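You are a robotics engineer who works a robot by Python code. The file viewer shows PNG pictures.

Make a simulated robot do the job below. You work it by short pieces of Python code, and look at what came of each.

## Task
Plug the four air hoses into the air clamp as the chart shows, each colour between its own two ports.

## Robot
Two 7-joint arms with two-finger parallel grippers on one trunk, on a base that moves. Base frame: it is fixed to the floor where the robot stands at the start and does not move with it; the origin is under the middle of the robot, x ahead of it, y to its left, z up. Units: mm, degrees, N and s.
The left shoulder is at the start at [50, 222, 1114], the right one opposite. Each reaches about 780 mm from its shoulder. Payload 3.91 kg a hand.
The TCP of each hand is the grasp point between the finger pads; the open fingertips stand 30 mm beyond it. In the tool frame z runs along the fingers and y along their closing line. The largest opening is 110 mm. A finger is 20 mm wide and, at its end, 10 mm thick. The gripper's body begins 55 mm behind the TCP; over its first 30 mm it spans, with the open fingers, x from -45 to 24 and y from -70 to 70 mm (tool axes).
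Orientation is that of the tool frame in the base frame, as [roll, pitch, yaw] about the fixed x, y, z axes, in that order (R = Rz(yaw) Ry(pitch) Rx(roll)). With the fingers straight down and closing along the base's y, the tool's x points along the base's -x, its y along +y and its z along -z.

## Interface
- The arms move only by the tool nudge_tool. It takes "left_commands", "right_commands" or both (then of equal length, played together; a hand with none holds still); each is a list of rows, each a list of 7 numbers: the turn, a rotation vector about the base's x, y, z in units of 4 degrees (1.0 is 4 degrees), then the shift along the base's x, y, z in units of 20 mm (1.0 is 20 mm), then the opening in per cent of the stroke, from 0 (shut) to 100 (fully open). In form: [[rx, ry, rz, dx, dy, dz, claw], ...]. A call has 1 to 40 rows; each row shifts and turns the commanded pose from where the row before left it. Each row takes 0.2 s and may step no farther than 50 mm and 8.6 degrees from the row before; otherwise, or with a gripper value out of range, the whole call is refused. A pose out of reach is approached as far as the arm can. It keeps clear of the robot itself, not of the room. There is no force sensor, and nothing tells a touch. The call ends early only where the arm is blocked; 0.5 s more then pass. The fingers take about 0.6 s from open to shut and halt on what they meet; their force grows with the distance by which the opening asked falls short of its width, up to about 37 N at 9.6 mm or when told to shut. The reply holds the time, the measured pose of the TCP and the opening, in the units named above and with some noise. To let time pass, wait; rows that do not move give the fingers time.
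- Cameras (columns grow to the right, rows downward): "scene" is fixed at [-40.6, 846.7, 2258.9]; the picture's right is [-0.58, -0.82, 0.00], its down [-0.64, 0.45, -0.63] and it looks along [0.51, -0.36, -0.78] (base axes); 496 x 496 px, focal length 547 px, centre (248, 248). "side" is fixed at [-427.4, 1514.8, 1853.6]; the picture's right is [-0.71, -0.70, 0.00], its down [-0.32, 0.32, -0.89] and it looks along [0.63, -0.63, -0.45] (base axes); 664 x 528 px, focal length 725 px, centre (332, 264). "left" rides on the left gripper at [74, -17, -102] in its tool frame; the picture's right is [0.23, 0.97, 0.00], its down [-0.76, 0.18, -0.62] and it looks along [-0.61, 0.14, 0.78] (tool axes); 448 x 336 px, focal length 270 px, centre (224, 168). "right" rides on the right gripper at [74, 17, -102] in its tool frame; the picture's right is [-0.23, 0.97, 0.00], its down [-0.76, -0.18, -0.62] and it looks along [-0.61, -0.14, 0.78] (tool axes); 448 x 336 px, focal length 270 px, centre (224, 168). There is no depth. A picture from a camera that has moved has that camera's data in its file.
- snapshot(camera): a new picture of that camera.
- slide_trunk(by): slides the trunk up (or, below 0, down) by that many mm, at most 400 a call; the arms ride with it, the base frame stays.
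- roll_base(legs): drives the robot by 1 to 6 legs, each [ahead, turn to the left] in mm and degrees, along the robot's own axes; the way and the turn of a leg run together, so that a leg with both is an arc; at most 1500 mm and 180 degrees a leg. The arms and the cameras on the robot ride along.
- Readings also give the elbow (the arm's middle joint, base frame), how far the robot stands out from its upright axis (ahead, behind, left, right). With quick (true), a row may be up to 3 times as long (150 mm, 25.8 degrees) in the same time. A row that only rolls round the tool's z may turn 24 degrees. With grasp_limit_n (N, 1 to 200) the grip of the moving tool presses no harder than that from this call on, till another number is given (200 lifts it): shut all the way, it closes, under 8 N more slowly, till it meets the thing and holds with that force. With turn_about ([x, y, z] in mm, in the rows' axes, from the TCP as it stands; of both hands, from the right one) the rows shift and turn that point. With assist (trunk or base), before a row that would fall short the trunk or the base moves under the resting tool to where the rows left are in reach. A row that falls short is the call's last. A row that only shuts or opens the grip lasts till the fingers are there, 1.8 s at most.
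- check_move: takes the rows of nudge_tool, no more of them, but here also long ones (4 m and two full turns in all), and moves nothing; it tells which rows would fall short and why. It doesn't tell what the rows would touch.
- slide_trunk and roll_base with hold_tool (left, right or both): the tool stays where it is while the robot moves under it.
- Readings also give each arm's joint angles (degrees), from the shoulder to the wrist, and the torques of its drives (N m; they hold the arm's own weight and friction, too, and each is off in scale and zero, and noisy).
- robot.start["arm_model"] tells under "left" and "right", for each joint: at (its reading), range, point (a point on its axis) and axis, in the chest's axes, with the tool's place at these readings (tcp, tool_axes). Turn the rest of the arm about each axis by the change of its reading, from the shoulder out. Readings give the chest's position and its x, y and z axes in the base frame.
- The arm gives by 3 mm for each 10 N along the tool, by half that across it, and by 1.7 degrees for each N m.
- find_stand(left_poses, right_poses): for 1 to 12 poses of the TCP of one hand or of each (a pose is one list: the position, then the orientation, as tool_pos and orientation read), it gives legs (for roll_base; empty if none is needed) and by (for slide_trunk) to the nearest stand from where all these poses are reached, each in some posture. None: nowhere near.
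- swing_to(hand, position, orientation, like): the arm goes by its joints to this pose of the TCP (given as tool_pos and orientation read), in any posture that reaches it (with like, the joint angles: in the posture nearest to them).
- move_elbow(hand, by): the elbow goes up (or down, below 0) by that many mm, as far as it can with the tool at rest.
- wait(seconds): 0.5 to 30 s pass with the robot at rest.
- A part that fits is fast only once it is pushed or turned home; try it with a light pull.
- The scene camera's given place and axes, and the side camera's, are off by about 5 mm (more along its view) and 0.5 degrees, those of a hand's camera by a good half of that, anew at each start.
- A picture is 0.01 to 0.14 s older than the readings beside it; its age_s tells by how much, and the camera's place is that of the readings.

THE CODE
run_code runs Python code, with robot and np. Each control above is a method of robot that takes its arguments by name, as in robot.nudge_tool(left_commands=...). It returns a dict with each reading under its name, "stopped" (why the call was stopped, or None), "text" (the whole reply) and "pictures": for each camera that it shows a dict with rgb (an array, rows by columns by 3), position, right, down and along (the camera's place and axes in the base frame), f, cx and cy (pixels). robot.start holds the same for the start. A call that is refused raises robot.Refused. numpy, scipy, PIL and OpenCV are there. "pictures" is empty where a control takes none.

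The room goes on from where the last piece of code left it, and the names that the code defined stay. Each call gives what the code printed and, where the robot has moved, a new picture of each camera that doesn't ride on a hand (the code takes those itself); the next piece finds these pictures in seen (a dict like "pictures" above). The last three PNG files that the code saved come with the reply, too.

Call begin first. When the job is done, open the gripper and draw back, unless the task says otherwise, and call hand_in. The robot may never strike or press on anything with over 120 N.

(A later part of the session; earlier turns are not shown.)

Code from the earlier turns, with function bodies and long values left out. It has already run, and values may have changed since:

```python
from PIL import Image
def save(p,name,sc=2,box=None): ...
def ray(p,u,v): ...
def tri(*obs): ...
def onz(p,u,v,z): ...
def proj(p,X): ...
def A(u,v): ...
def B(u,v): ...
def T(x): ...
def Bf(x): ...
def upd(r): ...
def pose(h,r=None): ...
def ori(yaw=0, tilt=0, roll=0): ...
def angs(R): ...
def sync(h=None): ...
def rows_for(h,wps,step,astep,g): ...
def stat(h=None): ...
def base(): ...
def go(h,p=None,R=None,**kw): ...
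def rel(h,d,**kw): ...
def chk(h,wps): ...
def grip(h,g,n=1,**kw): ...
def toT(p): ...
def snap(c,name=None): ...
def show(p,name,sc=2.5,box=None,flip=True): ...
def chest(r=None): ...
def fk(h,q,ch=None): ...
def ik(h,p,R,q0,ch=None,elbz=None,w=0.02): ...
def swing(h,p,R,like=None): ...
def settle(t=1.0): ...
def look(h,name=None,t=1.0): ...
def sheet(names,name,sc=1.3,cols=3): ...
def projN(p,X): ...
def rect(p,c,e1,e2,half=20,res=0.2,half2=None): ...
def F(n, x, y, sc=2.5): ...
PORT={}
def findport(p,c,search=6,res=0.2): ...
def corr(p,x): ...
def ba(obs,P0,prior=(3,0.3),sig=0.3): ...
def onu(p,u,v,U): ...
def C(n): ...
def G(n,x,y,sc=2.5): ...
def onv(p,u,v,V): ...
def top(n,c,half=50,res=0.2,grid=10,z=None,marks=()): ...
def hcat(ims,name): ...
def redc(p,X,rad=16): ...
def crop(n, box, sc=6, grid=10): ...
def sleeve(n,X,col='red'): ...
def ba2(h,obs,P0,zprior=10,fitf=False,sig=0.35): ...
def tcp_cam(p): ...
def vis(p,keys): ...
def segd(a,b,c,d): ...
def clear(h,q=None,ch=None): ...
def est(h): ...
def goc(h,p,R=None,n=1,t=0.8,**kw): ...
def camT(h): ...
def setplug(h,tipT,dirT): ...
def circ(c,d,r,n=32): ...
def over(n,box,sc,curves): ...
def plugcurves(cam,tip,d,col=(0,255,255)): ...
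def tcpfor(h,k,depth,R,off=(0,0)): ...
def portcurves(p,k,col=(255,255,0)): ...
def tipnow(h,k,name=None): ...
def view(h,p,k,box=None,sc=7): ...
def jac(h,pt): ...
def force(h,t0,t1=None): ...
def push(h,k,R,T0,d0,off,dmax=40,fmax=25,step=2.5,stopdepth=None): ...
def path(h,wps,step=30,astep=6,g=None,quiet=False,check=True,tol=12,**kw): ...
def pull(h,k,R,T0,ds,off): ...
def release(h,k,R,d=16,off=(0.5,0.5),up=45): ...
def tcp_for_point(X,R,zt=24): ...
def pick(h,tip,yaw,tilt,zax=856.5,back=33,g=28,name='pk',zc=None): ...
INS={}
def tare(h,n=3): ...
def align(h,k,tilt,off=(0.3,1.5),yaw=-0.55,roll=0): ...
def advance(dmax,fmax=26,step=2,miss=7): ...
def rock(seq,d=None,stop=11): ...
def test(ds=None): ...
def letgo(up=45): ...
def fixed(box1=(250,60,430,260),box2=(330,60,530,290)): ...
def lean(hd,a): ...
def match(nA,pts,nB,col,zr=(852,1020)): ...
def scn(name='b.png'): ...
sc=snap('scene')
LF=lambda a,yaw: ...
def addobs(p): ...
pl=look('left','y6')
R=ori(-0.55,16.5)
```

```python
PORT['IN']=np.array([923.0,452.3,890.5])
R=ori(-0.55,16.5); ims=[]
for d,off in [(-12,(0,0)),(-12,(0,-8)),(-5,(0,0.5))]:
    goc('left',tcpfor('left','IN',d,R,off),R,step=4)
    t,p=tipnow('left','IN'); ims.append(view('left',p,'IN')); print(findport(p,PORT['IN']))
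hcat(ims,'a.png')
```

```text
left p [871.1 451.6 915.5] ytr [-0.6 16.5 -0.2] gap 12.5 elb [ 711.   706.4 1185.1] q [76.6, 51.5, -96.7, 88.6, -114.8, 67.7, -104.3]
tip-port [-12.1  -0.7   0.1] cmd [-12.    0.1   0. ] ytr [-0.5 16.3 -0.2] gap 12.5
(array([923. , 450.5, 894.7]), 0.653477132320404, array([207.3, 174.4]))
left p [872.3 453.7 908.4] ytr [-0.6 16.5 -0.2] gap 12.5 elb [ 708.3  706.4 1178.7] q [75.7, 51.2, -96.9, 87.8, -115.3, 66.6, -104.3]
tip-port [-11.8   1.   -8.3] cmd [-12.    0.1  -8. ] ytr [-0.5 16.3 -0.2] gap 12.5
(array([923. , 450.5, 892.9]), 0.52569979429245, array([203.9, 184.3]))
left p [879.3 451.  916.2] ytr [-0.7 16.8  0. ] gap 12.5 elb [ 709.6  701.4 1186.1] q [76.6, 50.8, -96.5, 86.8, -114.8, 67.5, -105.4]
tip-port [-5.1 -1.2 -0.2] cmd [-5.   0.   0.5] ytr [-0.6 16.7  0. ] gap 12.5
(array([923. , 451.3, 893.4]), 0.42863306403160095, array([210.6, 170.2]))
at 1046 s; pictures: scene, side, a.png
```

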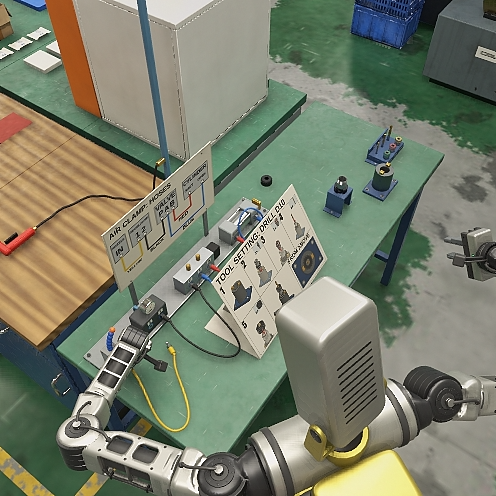

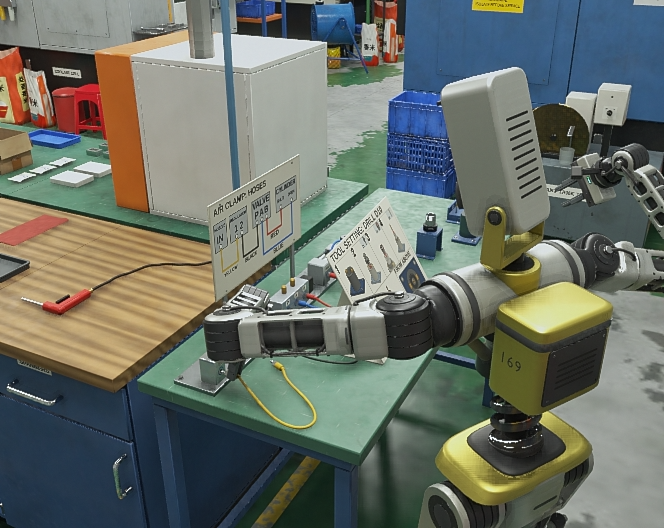

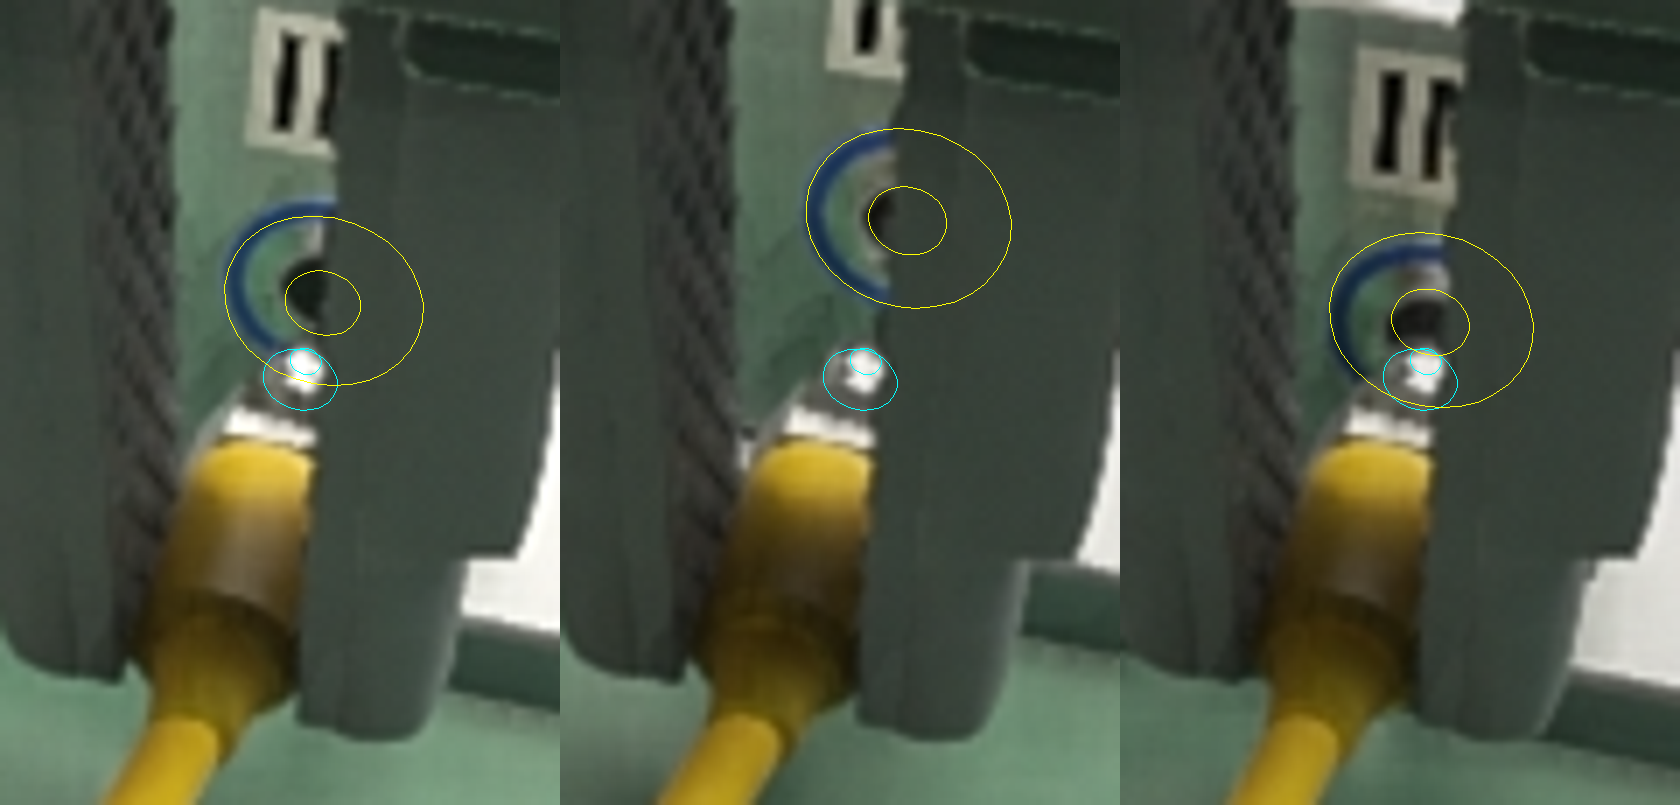

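```python
INS['off']=np.array([0.6,1.0]); INS['d']=-4.; INS['T0']=tare('left')
advance(10)
```

```text
cmd -2.0 [0.6 1. ] tip [-2.1 -0.7  1.9] F [ 0.5  0.5 -0.8] ytr [-0.7 16.8  0.1]
cmd 0.0 [0.6 1. ] tip [-1.  -0.   1.4] F [ 2.5  0.6 -2.2] ytr [-0.6 16.7  0. ]
cmd 2.0 [0.6 1. ] tip [-0.1 -0.5  2. ] F [ 4.7  0.5 -2.4] ytr [-0.6 16.5  0.1]
cmd 4.0 [0.6 1. ] tip [ 0.3 -0.2  1.3] F [ 5.7 -0.5 -1.4] ytr [-0.4 16.4  0.2]
cmd 6.0 [0.6 1. ] tip [3.6 0.2 1.3] F [ 5.6 -0.6 -1.5] ytr [-0.5 16.4  0.2]
cmd 8.0 [0.8 1.3] tip [3.6 0.2 2. ] F [ 8.9 -0.9 -2.3] ytr [-0.5 16.2  0.2]
cmd 10.0 [1.1 1.8] tip [3.9 0.1 2. ] F [ 9.4 -0.6 -0.3] ytr [-0.6 16.1  0.3]
at 1054 s; pictures: scene, side, a.png
```

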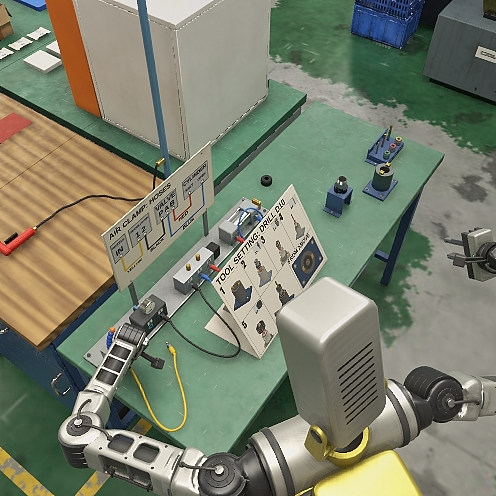

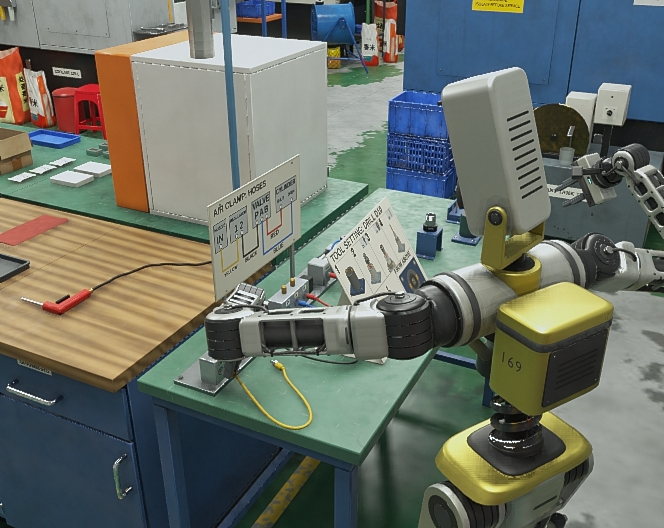

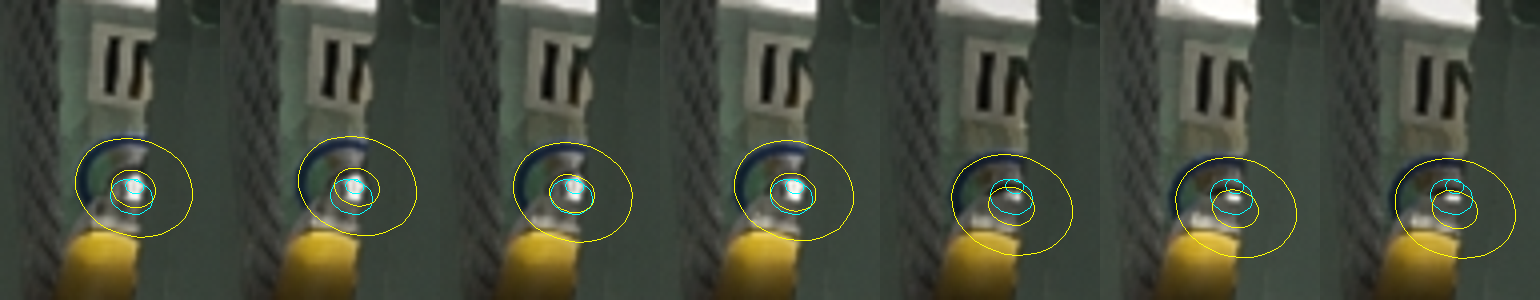

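```python
print(tri(G('w2',712,327),(sc,112.2,329.5)), tri(G('w2',625,370),(sc,110,349.5)))
a,R=pose('left')
for z in (-55,-70,-85,-120): print(z,a+R@np.array([-45,0,z]))
s=snap('scene'); d=snap('side')
hcat([Image.fromarray(s['rgb']).crop((70,300,170,400)).resize((700,700),Image.LANCZOS),Image.fromarray(d['rgb']).crop((170,280,300,410)).resize((700,700),Image.LANCZOS)],'a.png')
```

```text
(array([953. , 425.8, 995.2]), [5.6, 5.6]) (array([950.4, 454. , 930.9]), [5.8, 5.8])
-55 [915.9 451.4 983.9]
-70 [911.7 451.4 998.3]
-85 [ 907.5  451.4 1012.7]
-120 [ 897.7  451.3 1046.3]
at 1054 s; pictures: a.png
```

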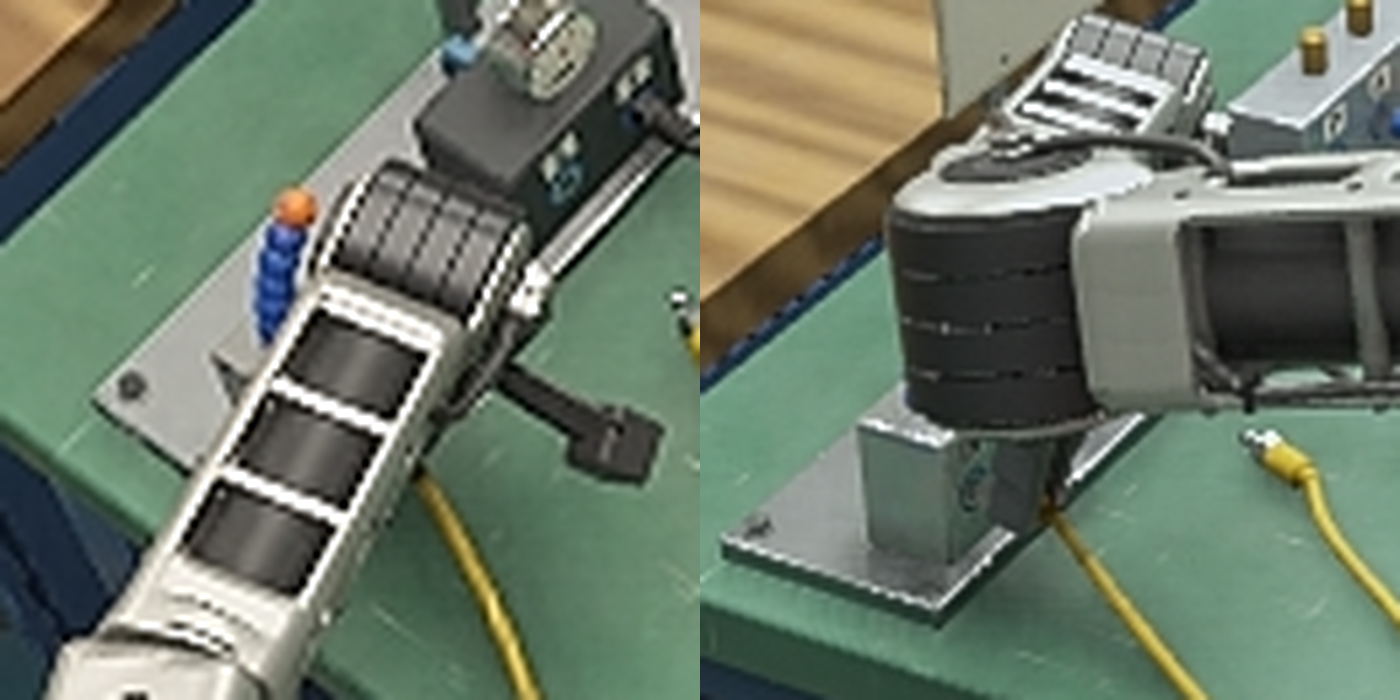

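```python
advance(18,fmax=17)
```

```text
cmd 12.0 [1.2 1.9] tip [4.6 0.2 2.2] F [12.7 -0.8 -0.8] ytr [-0.6 15.9  0.4]
cmd 14.0 [1.5 2.1] tip [5.9 0.6 1.7] F [15.6 -1.6 -2.4] ytr [-0.7 16.2  0.3]
cmd 16.0 [1.9 2.6] tip [ 9.3 -0.1  2.3] F [12.   0.6 -0.6] ytr [-0.7 16.6  0.4]
cmd 18.0 [1.7 2.7] tip [ 9.  -0.3  2.3] F [15.6 -0.1 -1.3] ytr [-0.6 16.4  0.5]
at 1058 s; pictures: scene, side, a.png
```

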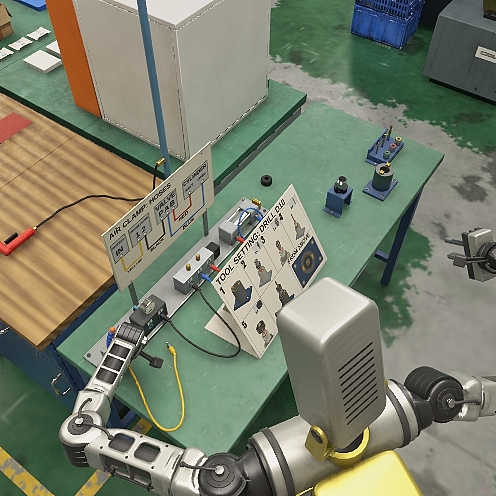

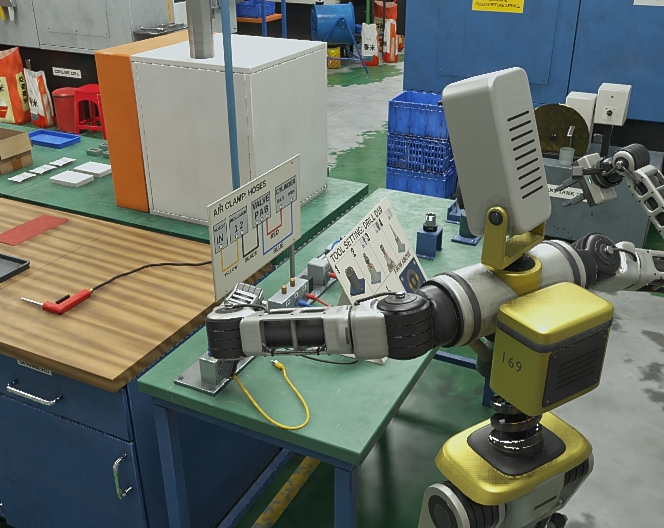

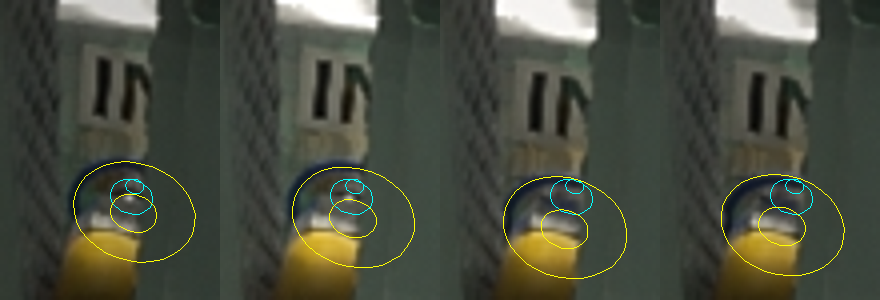

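```python
advance(30,fmax=22)
import shutil; shutil.copy('a.png','b.png')
test()
```

```text
cmd 20.0 [1.8 3. ] tip [9.3 0.  2.3] F [19.5 -0.  -1.6] ytr [-0.8 16.1  0.5]
cmd 22.0 [1.8 3.4] tip [ 9.1 -0.4  2.3] F [24.1 -0.2 -2.2] ytr [-0.6 15.9  0.3]
cmd 13.1 tip [9.5 0.3 2.8] F [ 6.8 -0.3 -0.1] ytr [-0.5 15.9  0.4]
cmd 8.1 tip [9.5 0.  2.2] F [-2.9  1.7  4.5] ytr [-0.5 16.4  0.3]
cmd 5.1 tip [8.8 0.  2.9] F [-6.4  1.6  3. ] ytr [-0.4 16.8  0.2]
at 1064 s; pictures: scene, side, b.png, a.png
```

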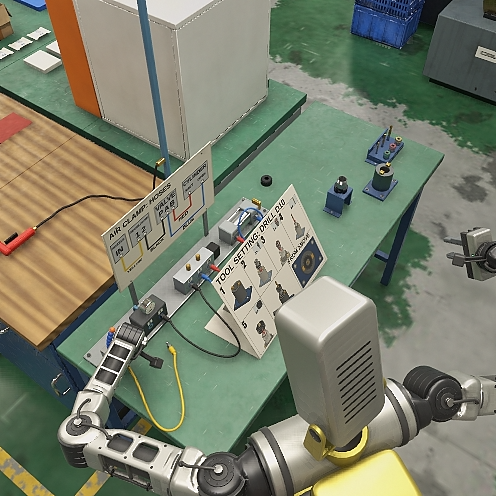

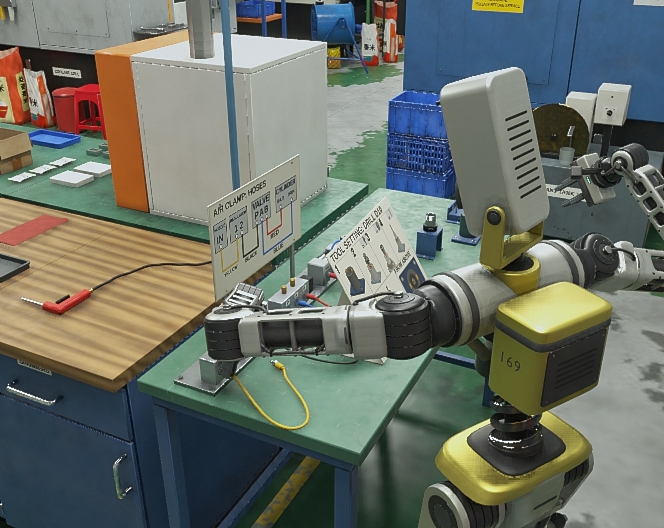

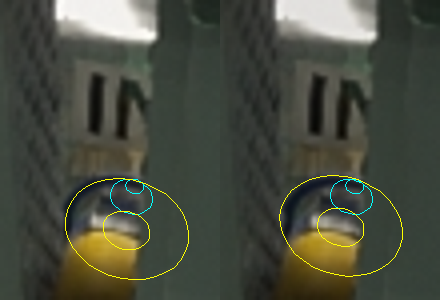

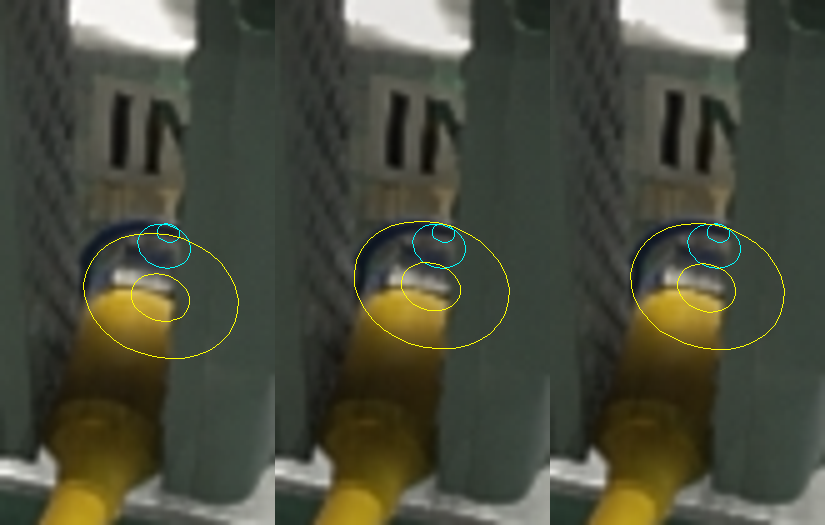

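```python
pull('left','IN',ori(-0.55,16.3),INS['T0'],[5,3.2],np.array([0.2,1.6]))
INS['off']=np.array([0.2,2.2])
letgo(25)
path('left',[((860,440,950),ori(0,15))],step=10)
pl=look('left','y7'); show(pl,'b.png',2.5)
```

```text
cmd 5.0 tip [9.5 0.2 2.5] F [-6.   1.   1.5] ytr [-0.4 17.   0.2]
gap 30.5
left p [889.1 450.6 942.5] ytr [-0.4 16.6  0. ] gap 30.5 elb [ 711.   700.5 1197.8] q [79.1, 51.1, -94.8, 86.0, -112.4, 70.5, -108.0]
left p [861.4 441.6 951.5] ytr [ 0.1 15.3  0. ] gap 30.5 elb [ 711.   702.5 1197.8] q [79.7, 51.6, -94.4, 91.8, -112.1, 73.7, -103.3]
at 1070 s; pictures: scene, side, a.png, b.png
```

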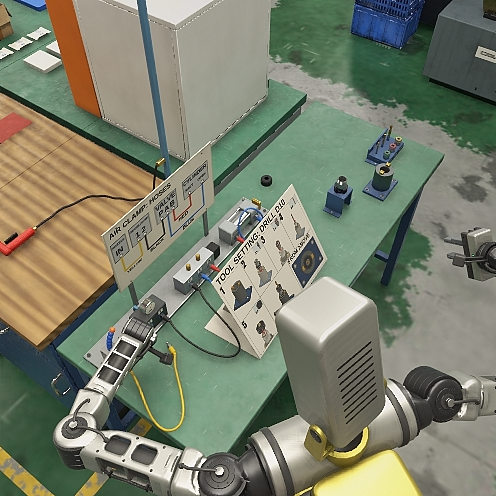

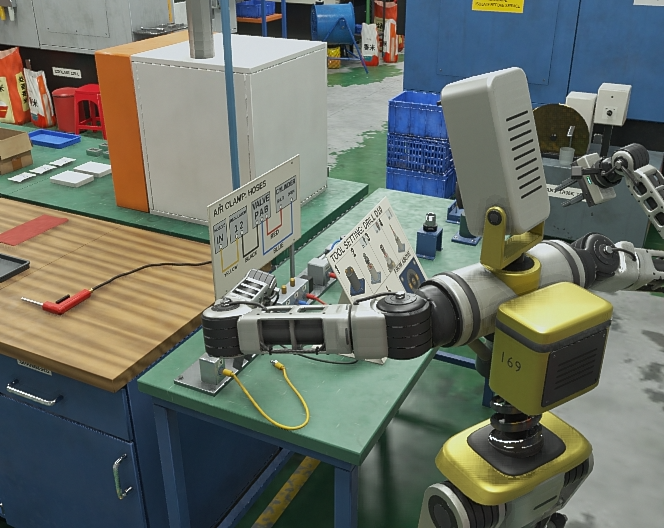

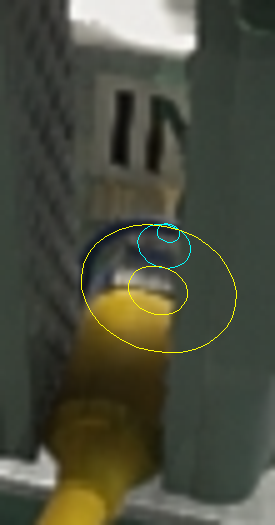

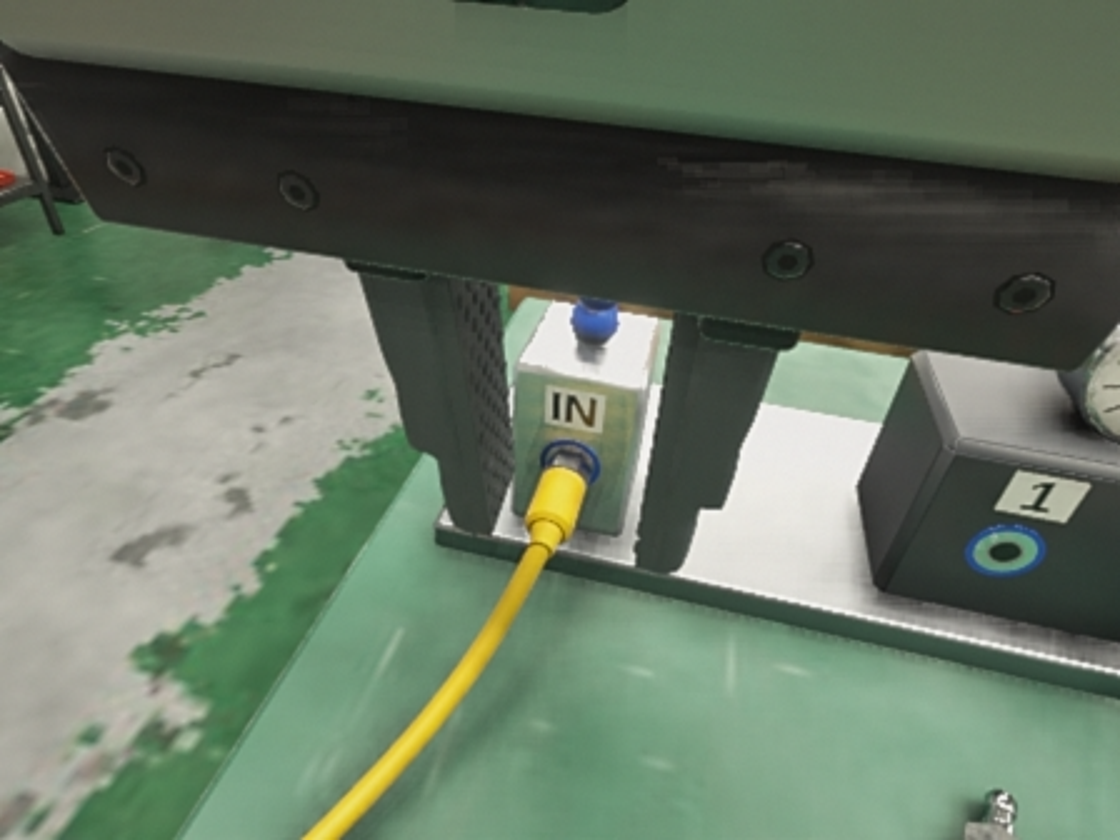

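```python
goc('left',(800,345,945),ori(0,15),step=12)
pl=look('left','y8'); show(pl,'a.png',2.5)
top('y8',(835,340,857.8),half=50,res=0.125,grid=10).save('b.png'); print(clear('left'))
```

```text
left p [799.4 345.1 944.6] ytr [ 0.1 15.2  0. ] gap 30.5 elb [ 720.2  624.4 1191.5] q [80.1, 36.3, -96.1, 91.4, -113.9, 78.3, -88.7]
(134, 421, 132)
at 1075 s; pictures: scene, side, a.png, b.png
```

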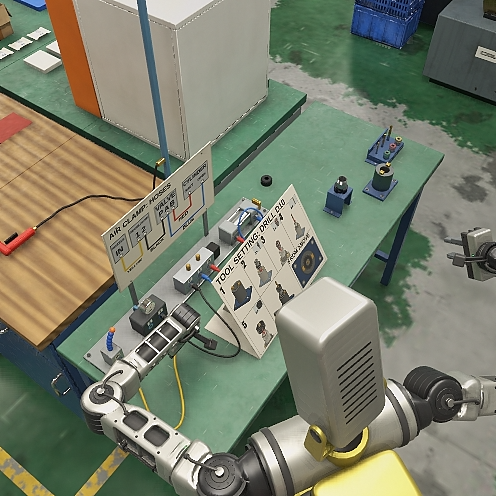

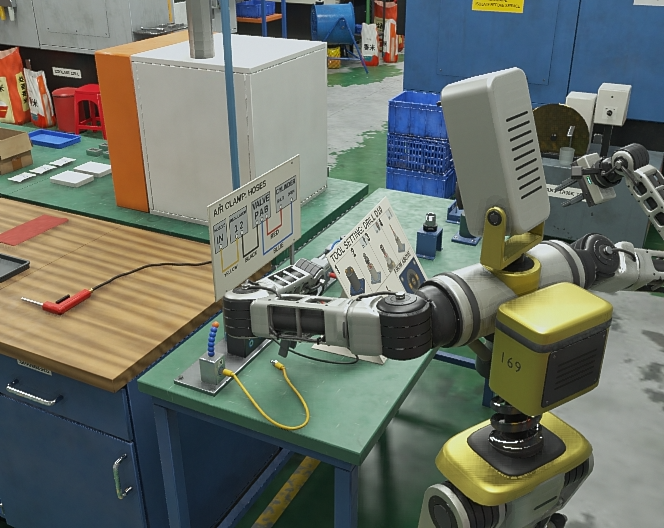

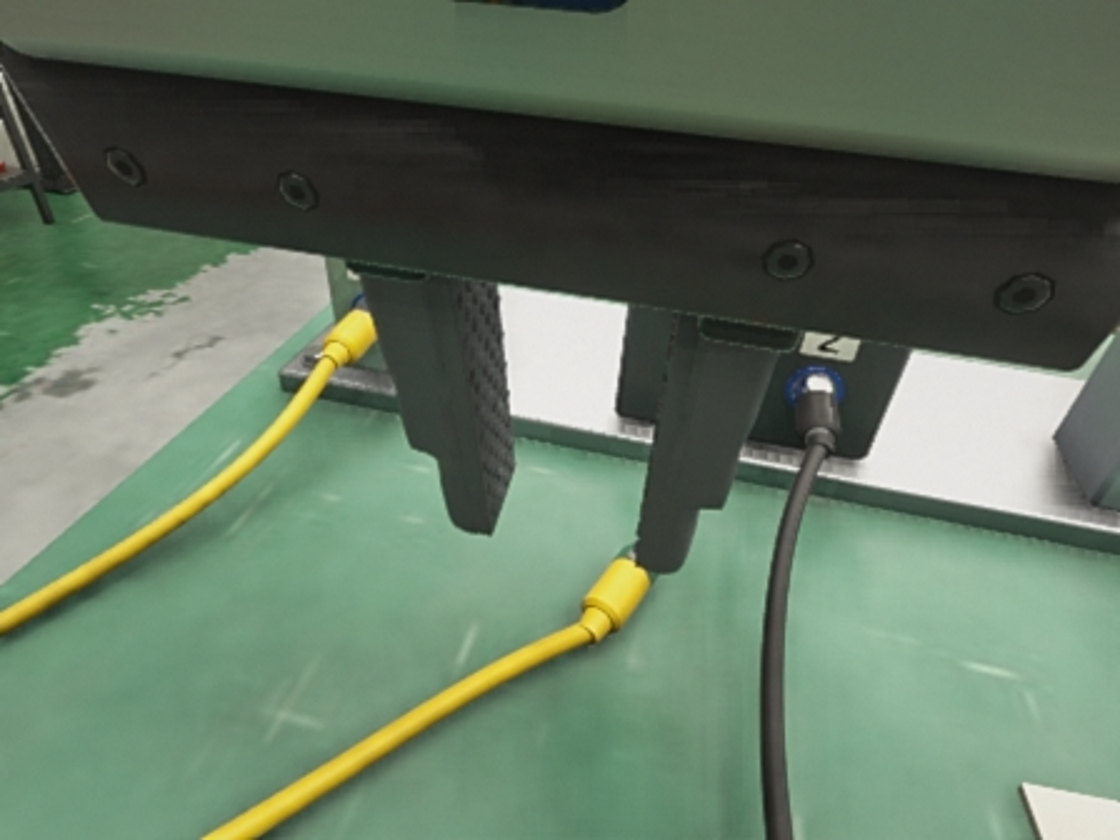

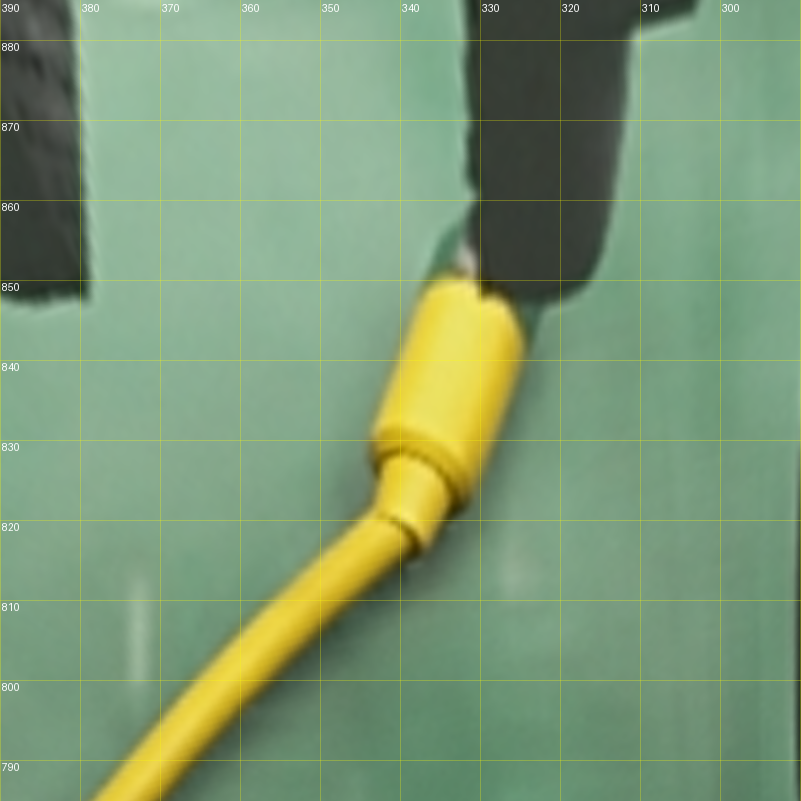

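```python
goc('left',(812,340,932),ori(-19,15),step=10)
pl=look('left','y9'); show(pl,'a.png',2.5)
top('y9',(840,335,857.8),half=50,res=0.125,grid=10).save('b.png'); print(clear('left'))
```

```text
left p [811.2 339.1 932.4] ytr [-19.   15.2   0.2] gap 30.5 elb [ 720.9  633.6 1184.9] q [79.2, 37.2, -97.1, 89.0, -113.4, 70.7, -109.7]
(140, 426, 139)
at 1079 s; pictures: scene, side, a.png, b.png
```

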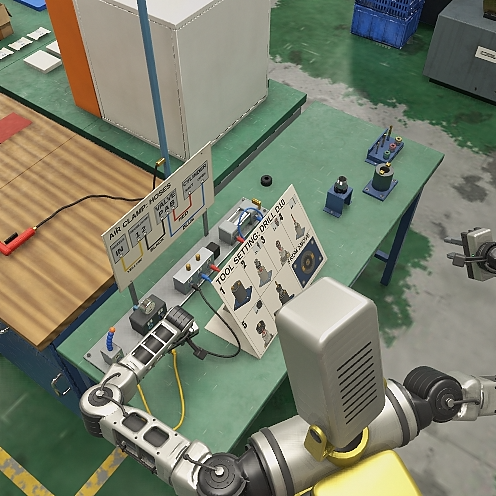

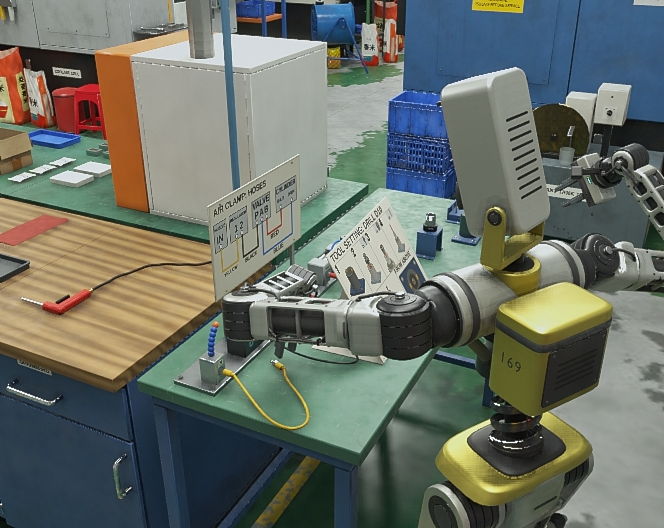

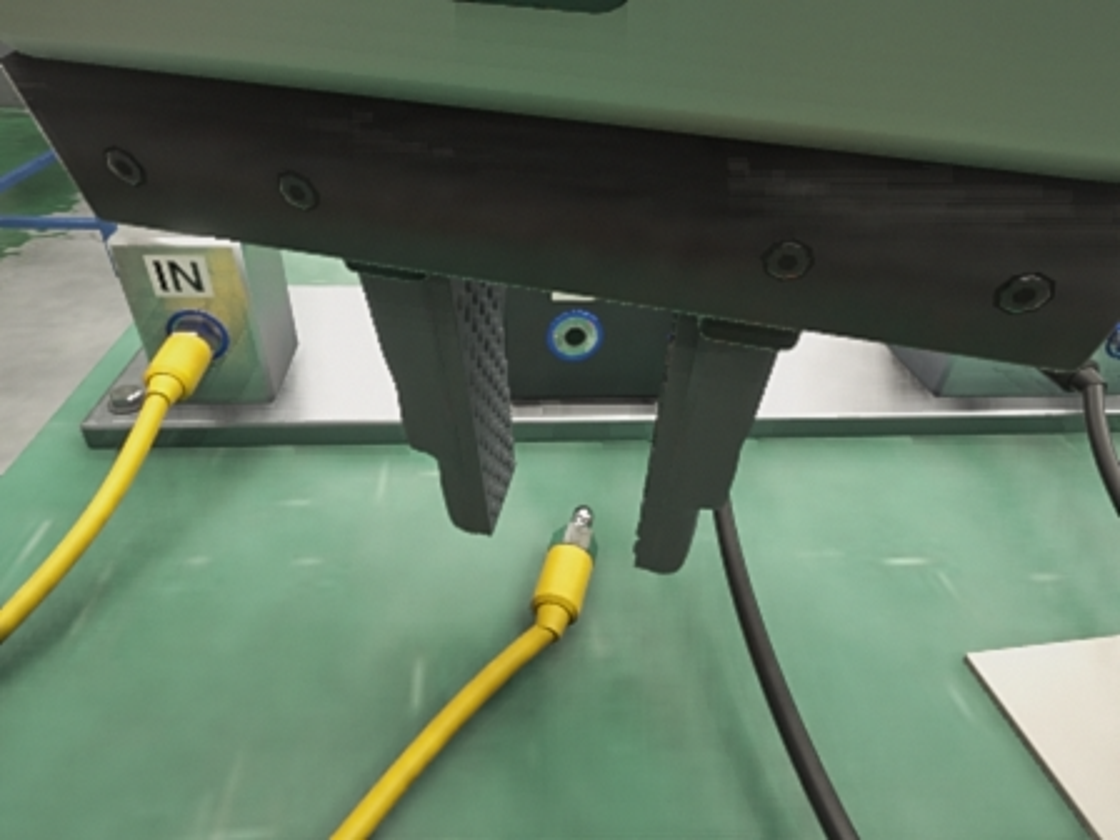

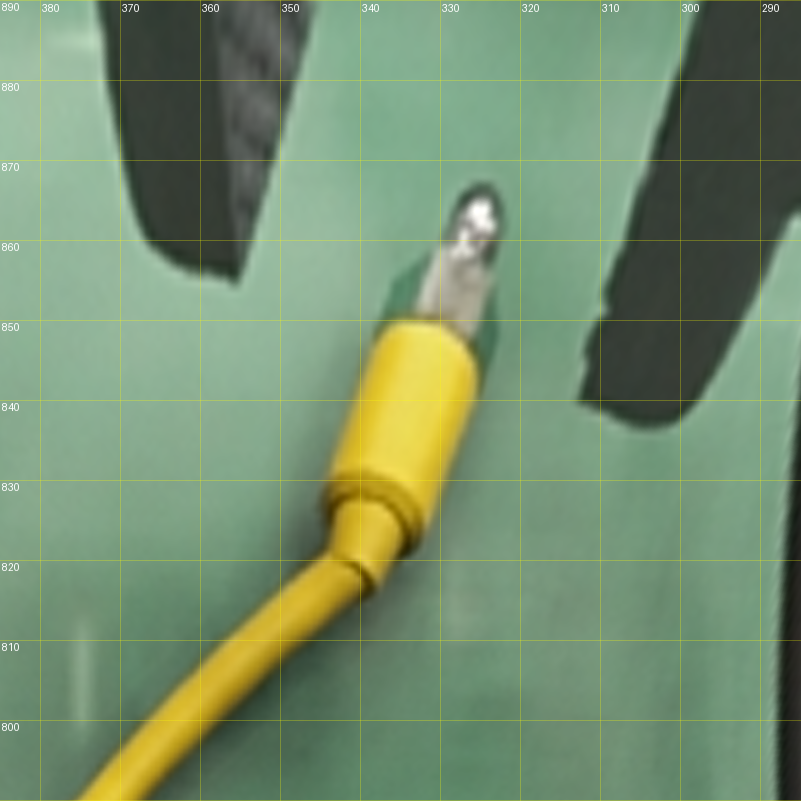

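```python
print(findport(C('y9'),PORT['1']), findport(C('y7'),PORT['1']))
pick('left',(865.5,325.0),-19,15,zax=857.5,back=32.5,name='ypkA'); stat('left')
```

```text
(array([923.1, 322.7, 889.5]), 0.9716976881027222, array([218. , 201.2])) (array([923.1, 319.8, 887.8]), 0.9634286165237427, array([ 46. , 115.1]))
left p [828.8 338.9 895.6] ytr [-19.1  14.9  -0.3] gap 30.5 elb [ 720.2  622.  1169.1] q [75.7, 35.0, -97.7, 81.3, -113.9, 65.7, -113.6]
(144, 414, 144)
left p [828.5 335.7 884.5] ytr [-19.1  15.2   0.1] gap 30.5 elb [ 716.4  618.4 1163.7] q [74.6, 34.0, -98.3, 79.9, -115.1, 64.6, -113.3]
(145, 410, 145)
gap 12.2
(array([-30.5,   0. ,  35.6]), array([-1. ,  0. ,  0.3]))
left p [828.8 337.9 914.2] ytr [-19.1  15.3   0.1] gap 12.2 elb [ 716.4  626.3 1179.1] q [77.3, 35.8, -97.3, 83.4, -113.5, 67.8, -113.1]
at 1088 s; pictures: scene, side, a.png
```

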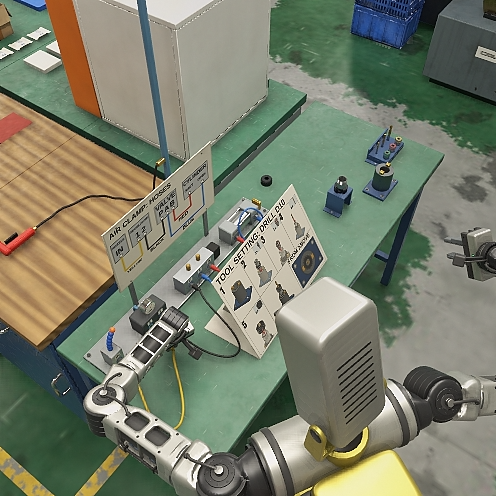

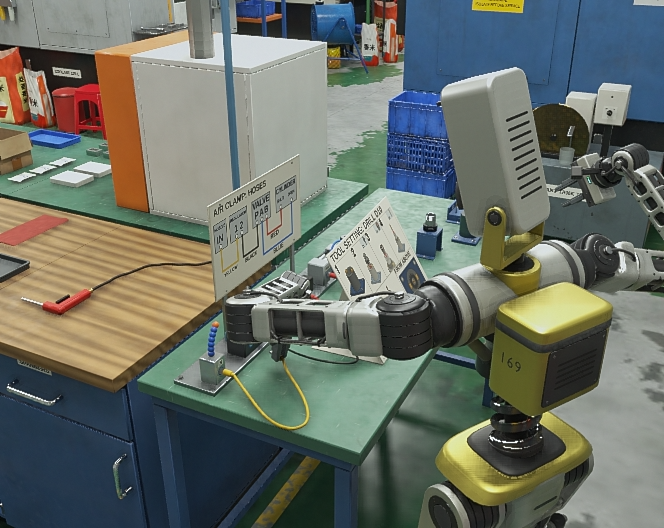

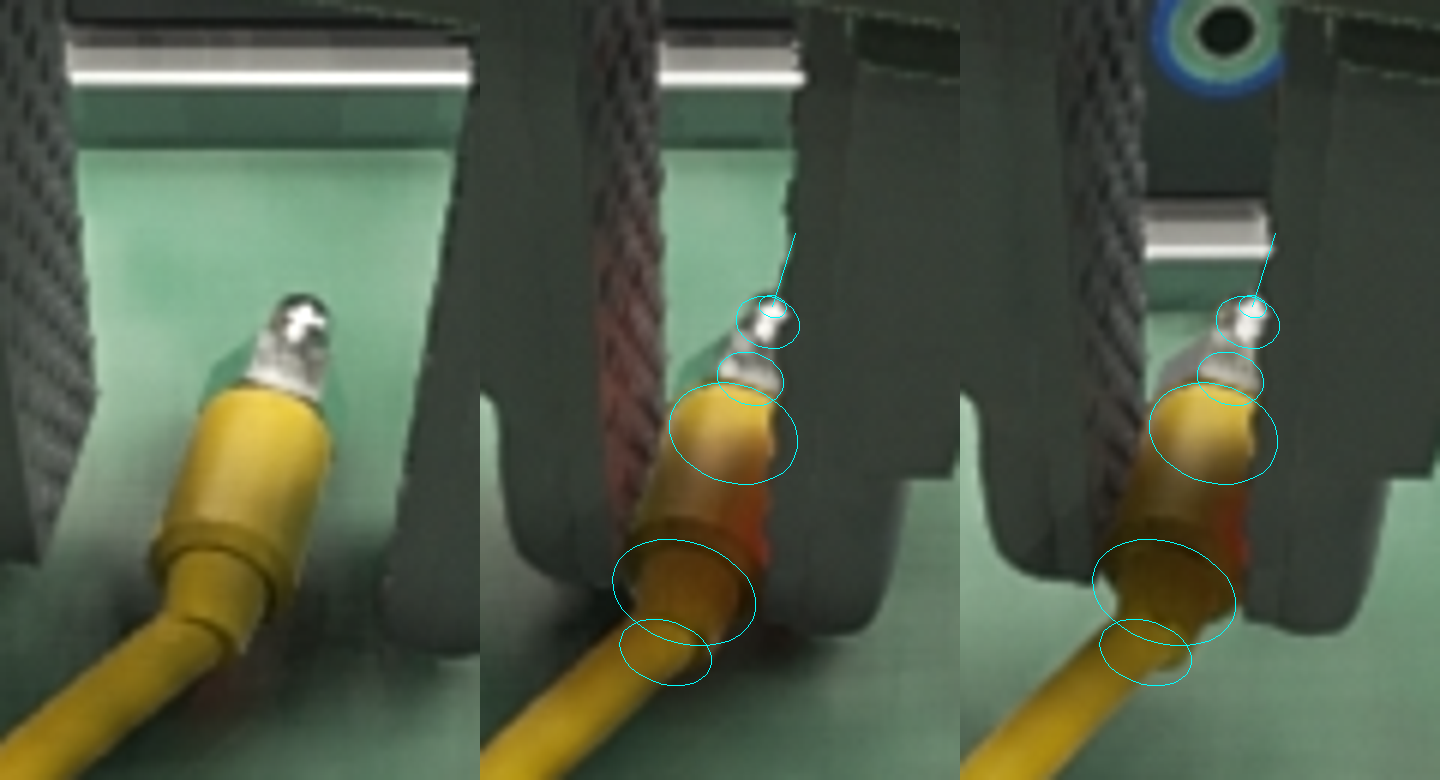

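```python
PORT['1']=np.array([921.6,322.0,890.6])
R=ori(-0.55,16.5)
go('left',tcpfor('left','1',-22,R,(0,3)),R,step=10)
align('left','1',16.5,off=(0,1.2)); show(snap('left'),'a.png',2.5)
```

```text
left p [860.5 322.  918.6] ytr [-0.5 16.7 -0.1] gap 12.2 elb [ 718.   587.3 1176.2] q [77.6, 28.6, -95.6, 70.9, -113.8, 71.7, -100.3]
left p [873.  320.3 916.2] ytr [-0.6 16.7 -0.1] gap 12.2 elb [ 716.   580.7 1172.9] q [77.4, 27.4, -95.4, 66.9, -113.1, 70.7, -103.1]
left p [878.3 321.5 916.6] ytr [-0.8 16.8 -0.2] gap 12.2 elb [ 712.5  580.7 1173.5] q [77.4, 27.2, -95.2, 65.9, -112.8, 70.5, -104.0]
(117, 375, 117)
tip-port [-3.3  0.1  0.6] cmd [-2.   0.   1.2] ytr [-0.7 16.7 -0.1] gap 12.2
at 1098 s; pictures: scene, side, b.png, a.png
```

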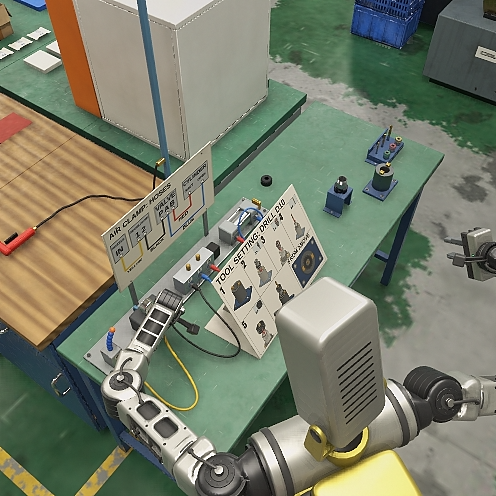

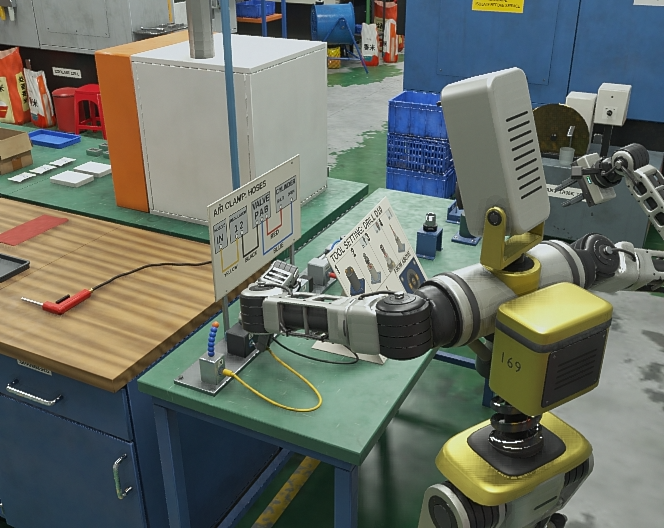

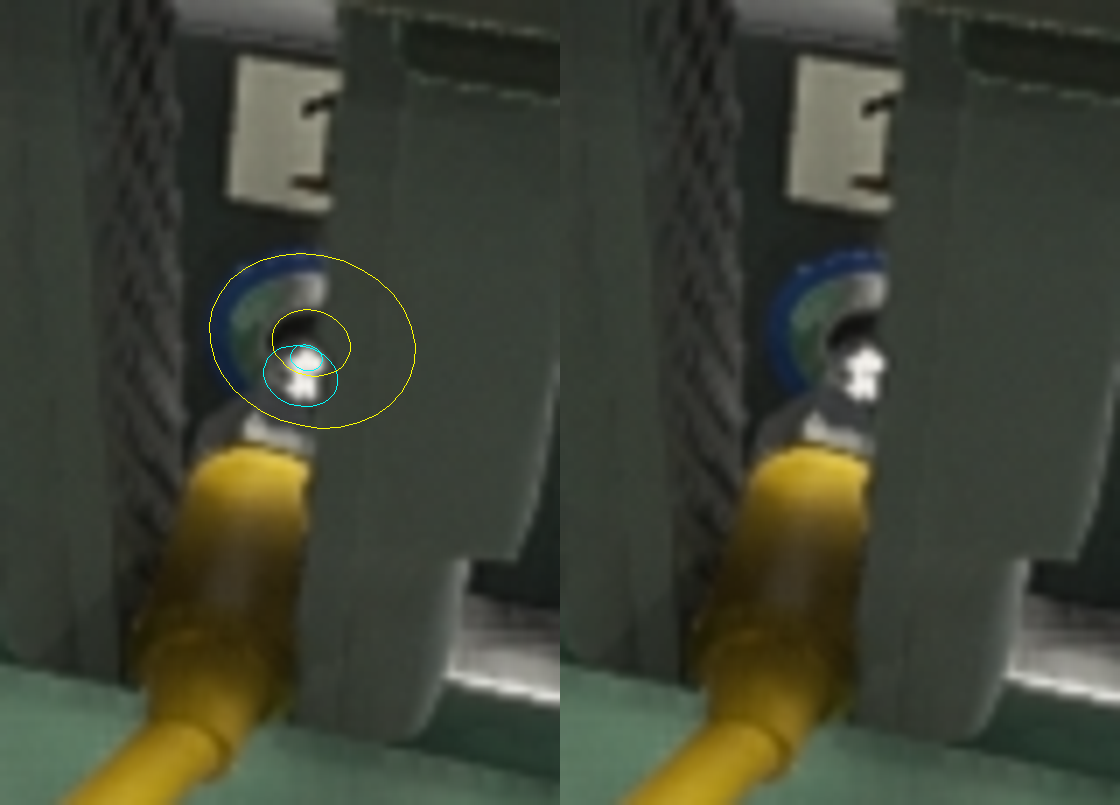

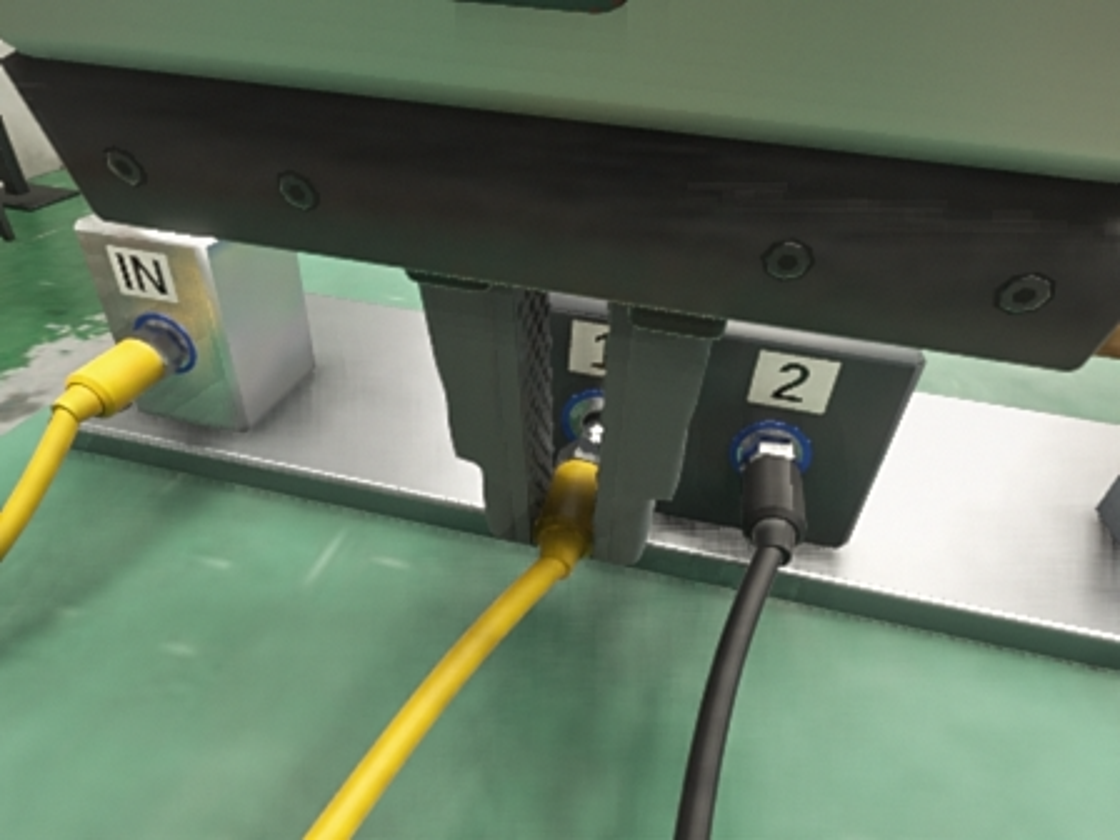

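```python
INS['off']=np.array([0.3,1.6])
advance(10)
```

```text
cmd 0.0 [0.3 1.6] tip [-0.8 -0.5  2.6] F [-0.1  0.  -0.1] ytr [-0.7 16.7 -0.1]
cmd 2.0 [0.3 1.6] tip [-0.7 -0.1  2.5] F [ 2.4  0.4 -0.7] ytr [-0.6 16.7 -0.1]
cmd 4.0 [0.3 1.6] tip [1.  0.5 2.2] F [ 3.9  0.6 -0.7] ytr [-0.8 16.5 -0.1]
cmd 6.0 [0.3 1.6] tip [2.9 0.2 2.1] F [ 3.9 -0.8 -0.6] ytr [-0.6 16.9  0. ]
cmd 8.0 [0.5 1.7] tip [4.4 0.4 2.5] F [ 4.9 -1.2 -0.6] ytr [-0.7 16.8 -0. ]
cmd 10.0 [0.9 1.9] tip [ 4.6 -0.2  1.5] F [ 6.7 -0.9 -0.9] ytr [-0.7 16.7 -0. ]
at 1103 s; pictures: scene, side, a.png
```

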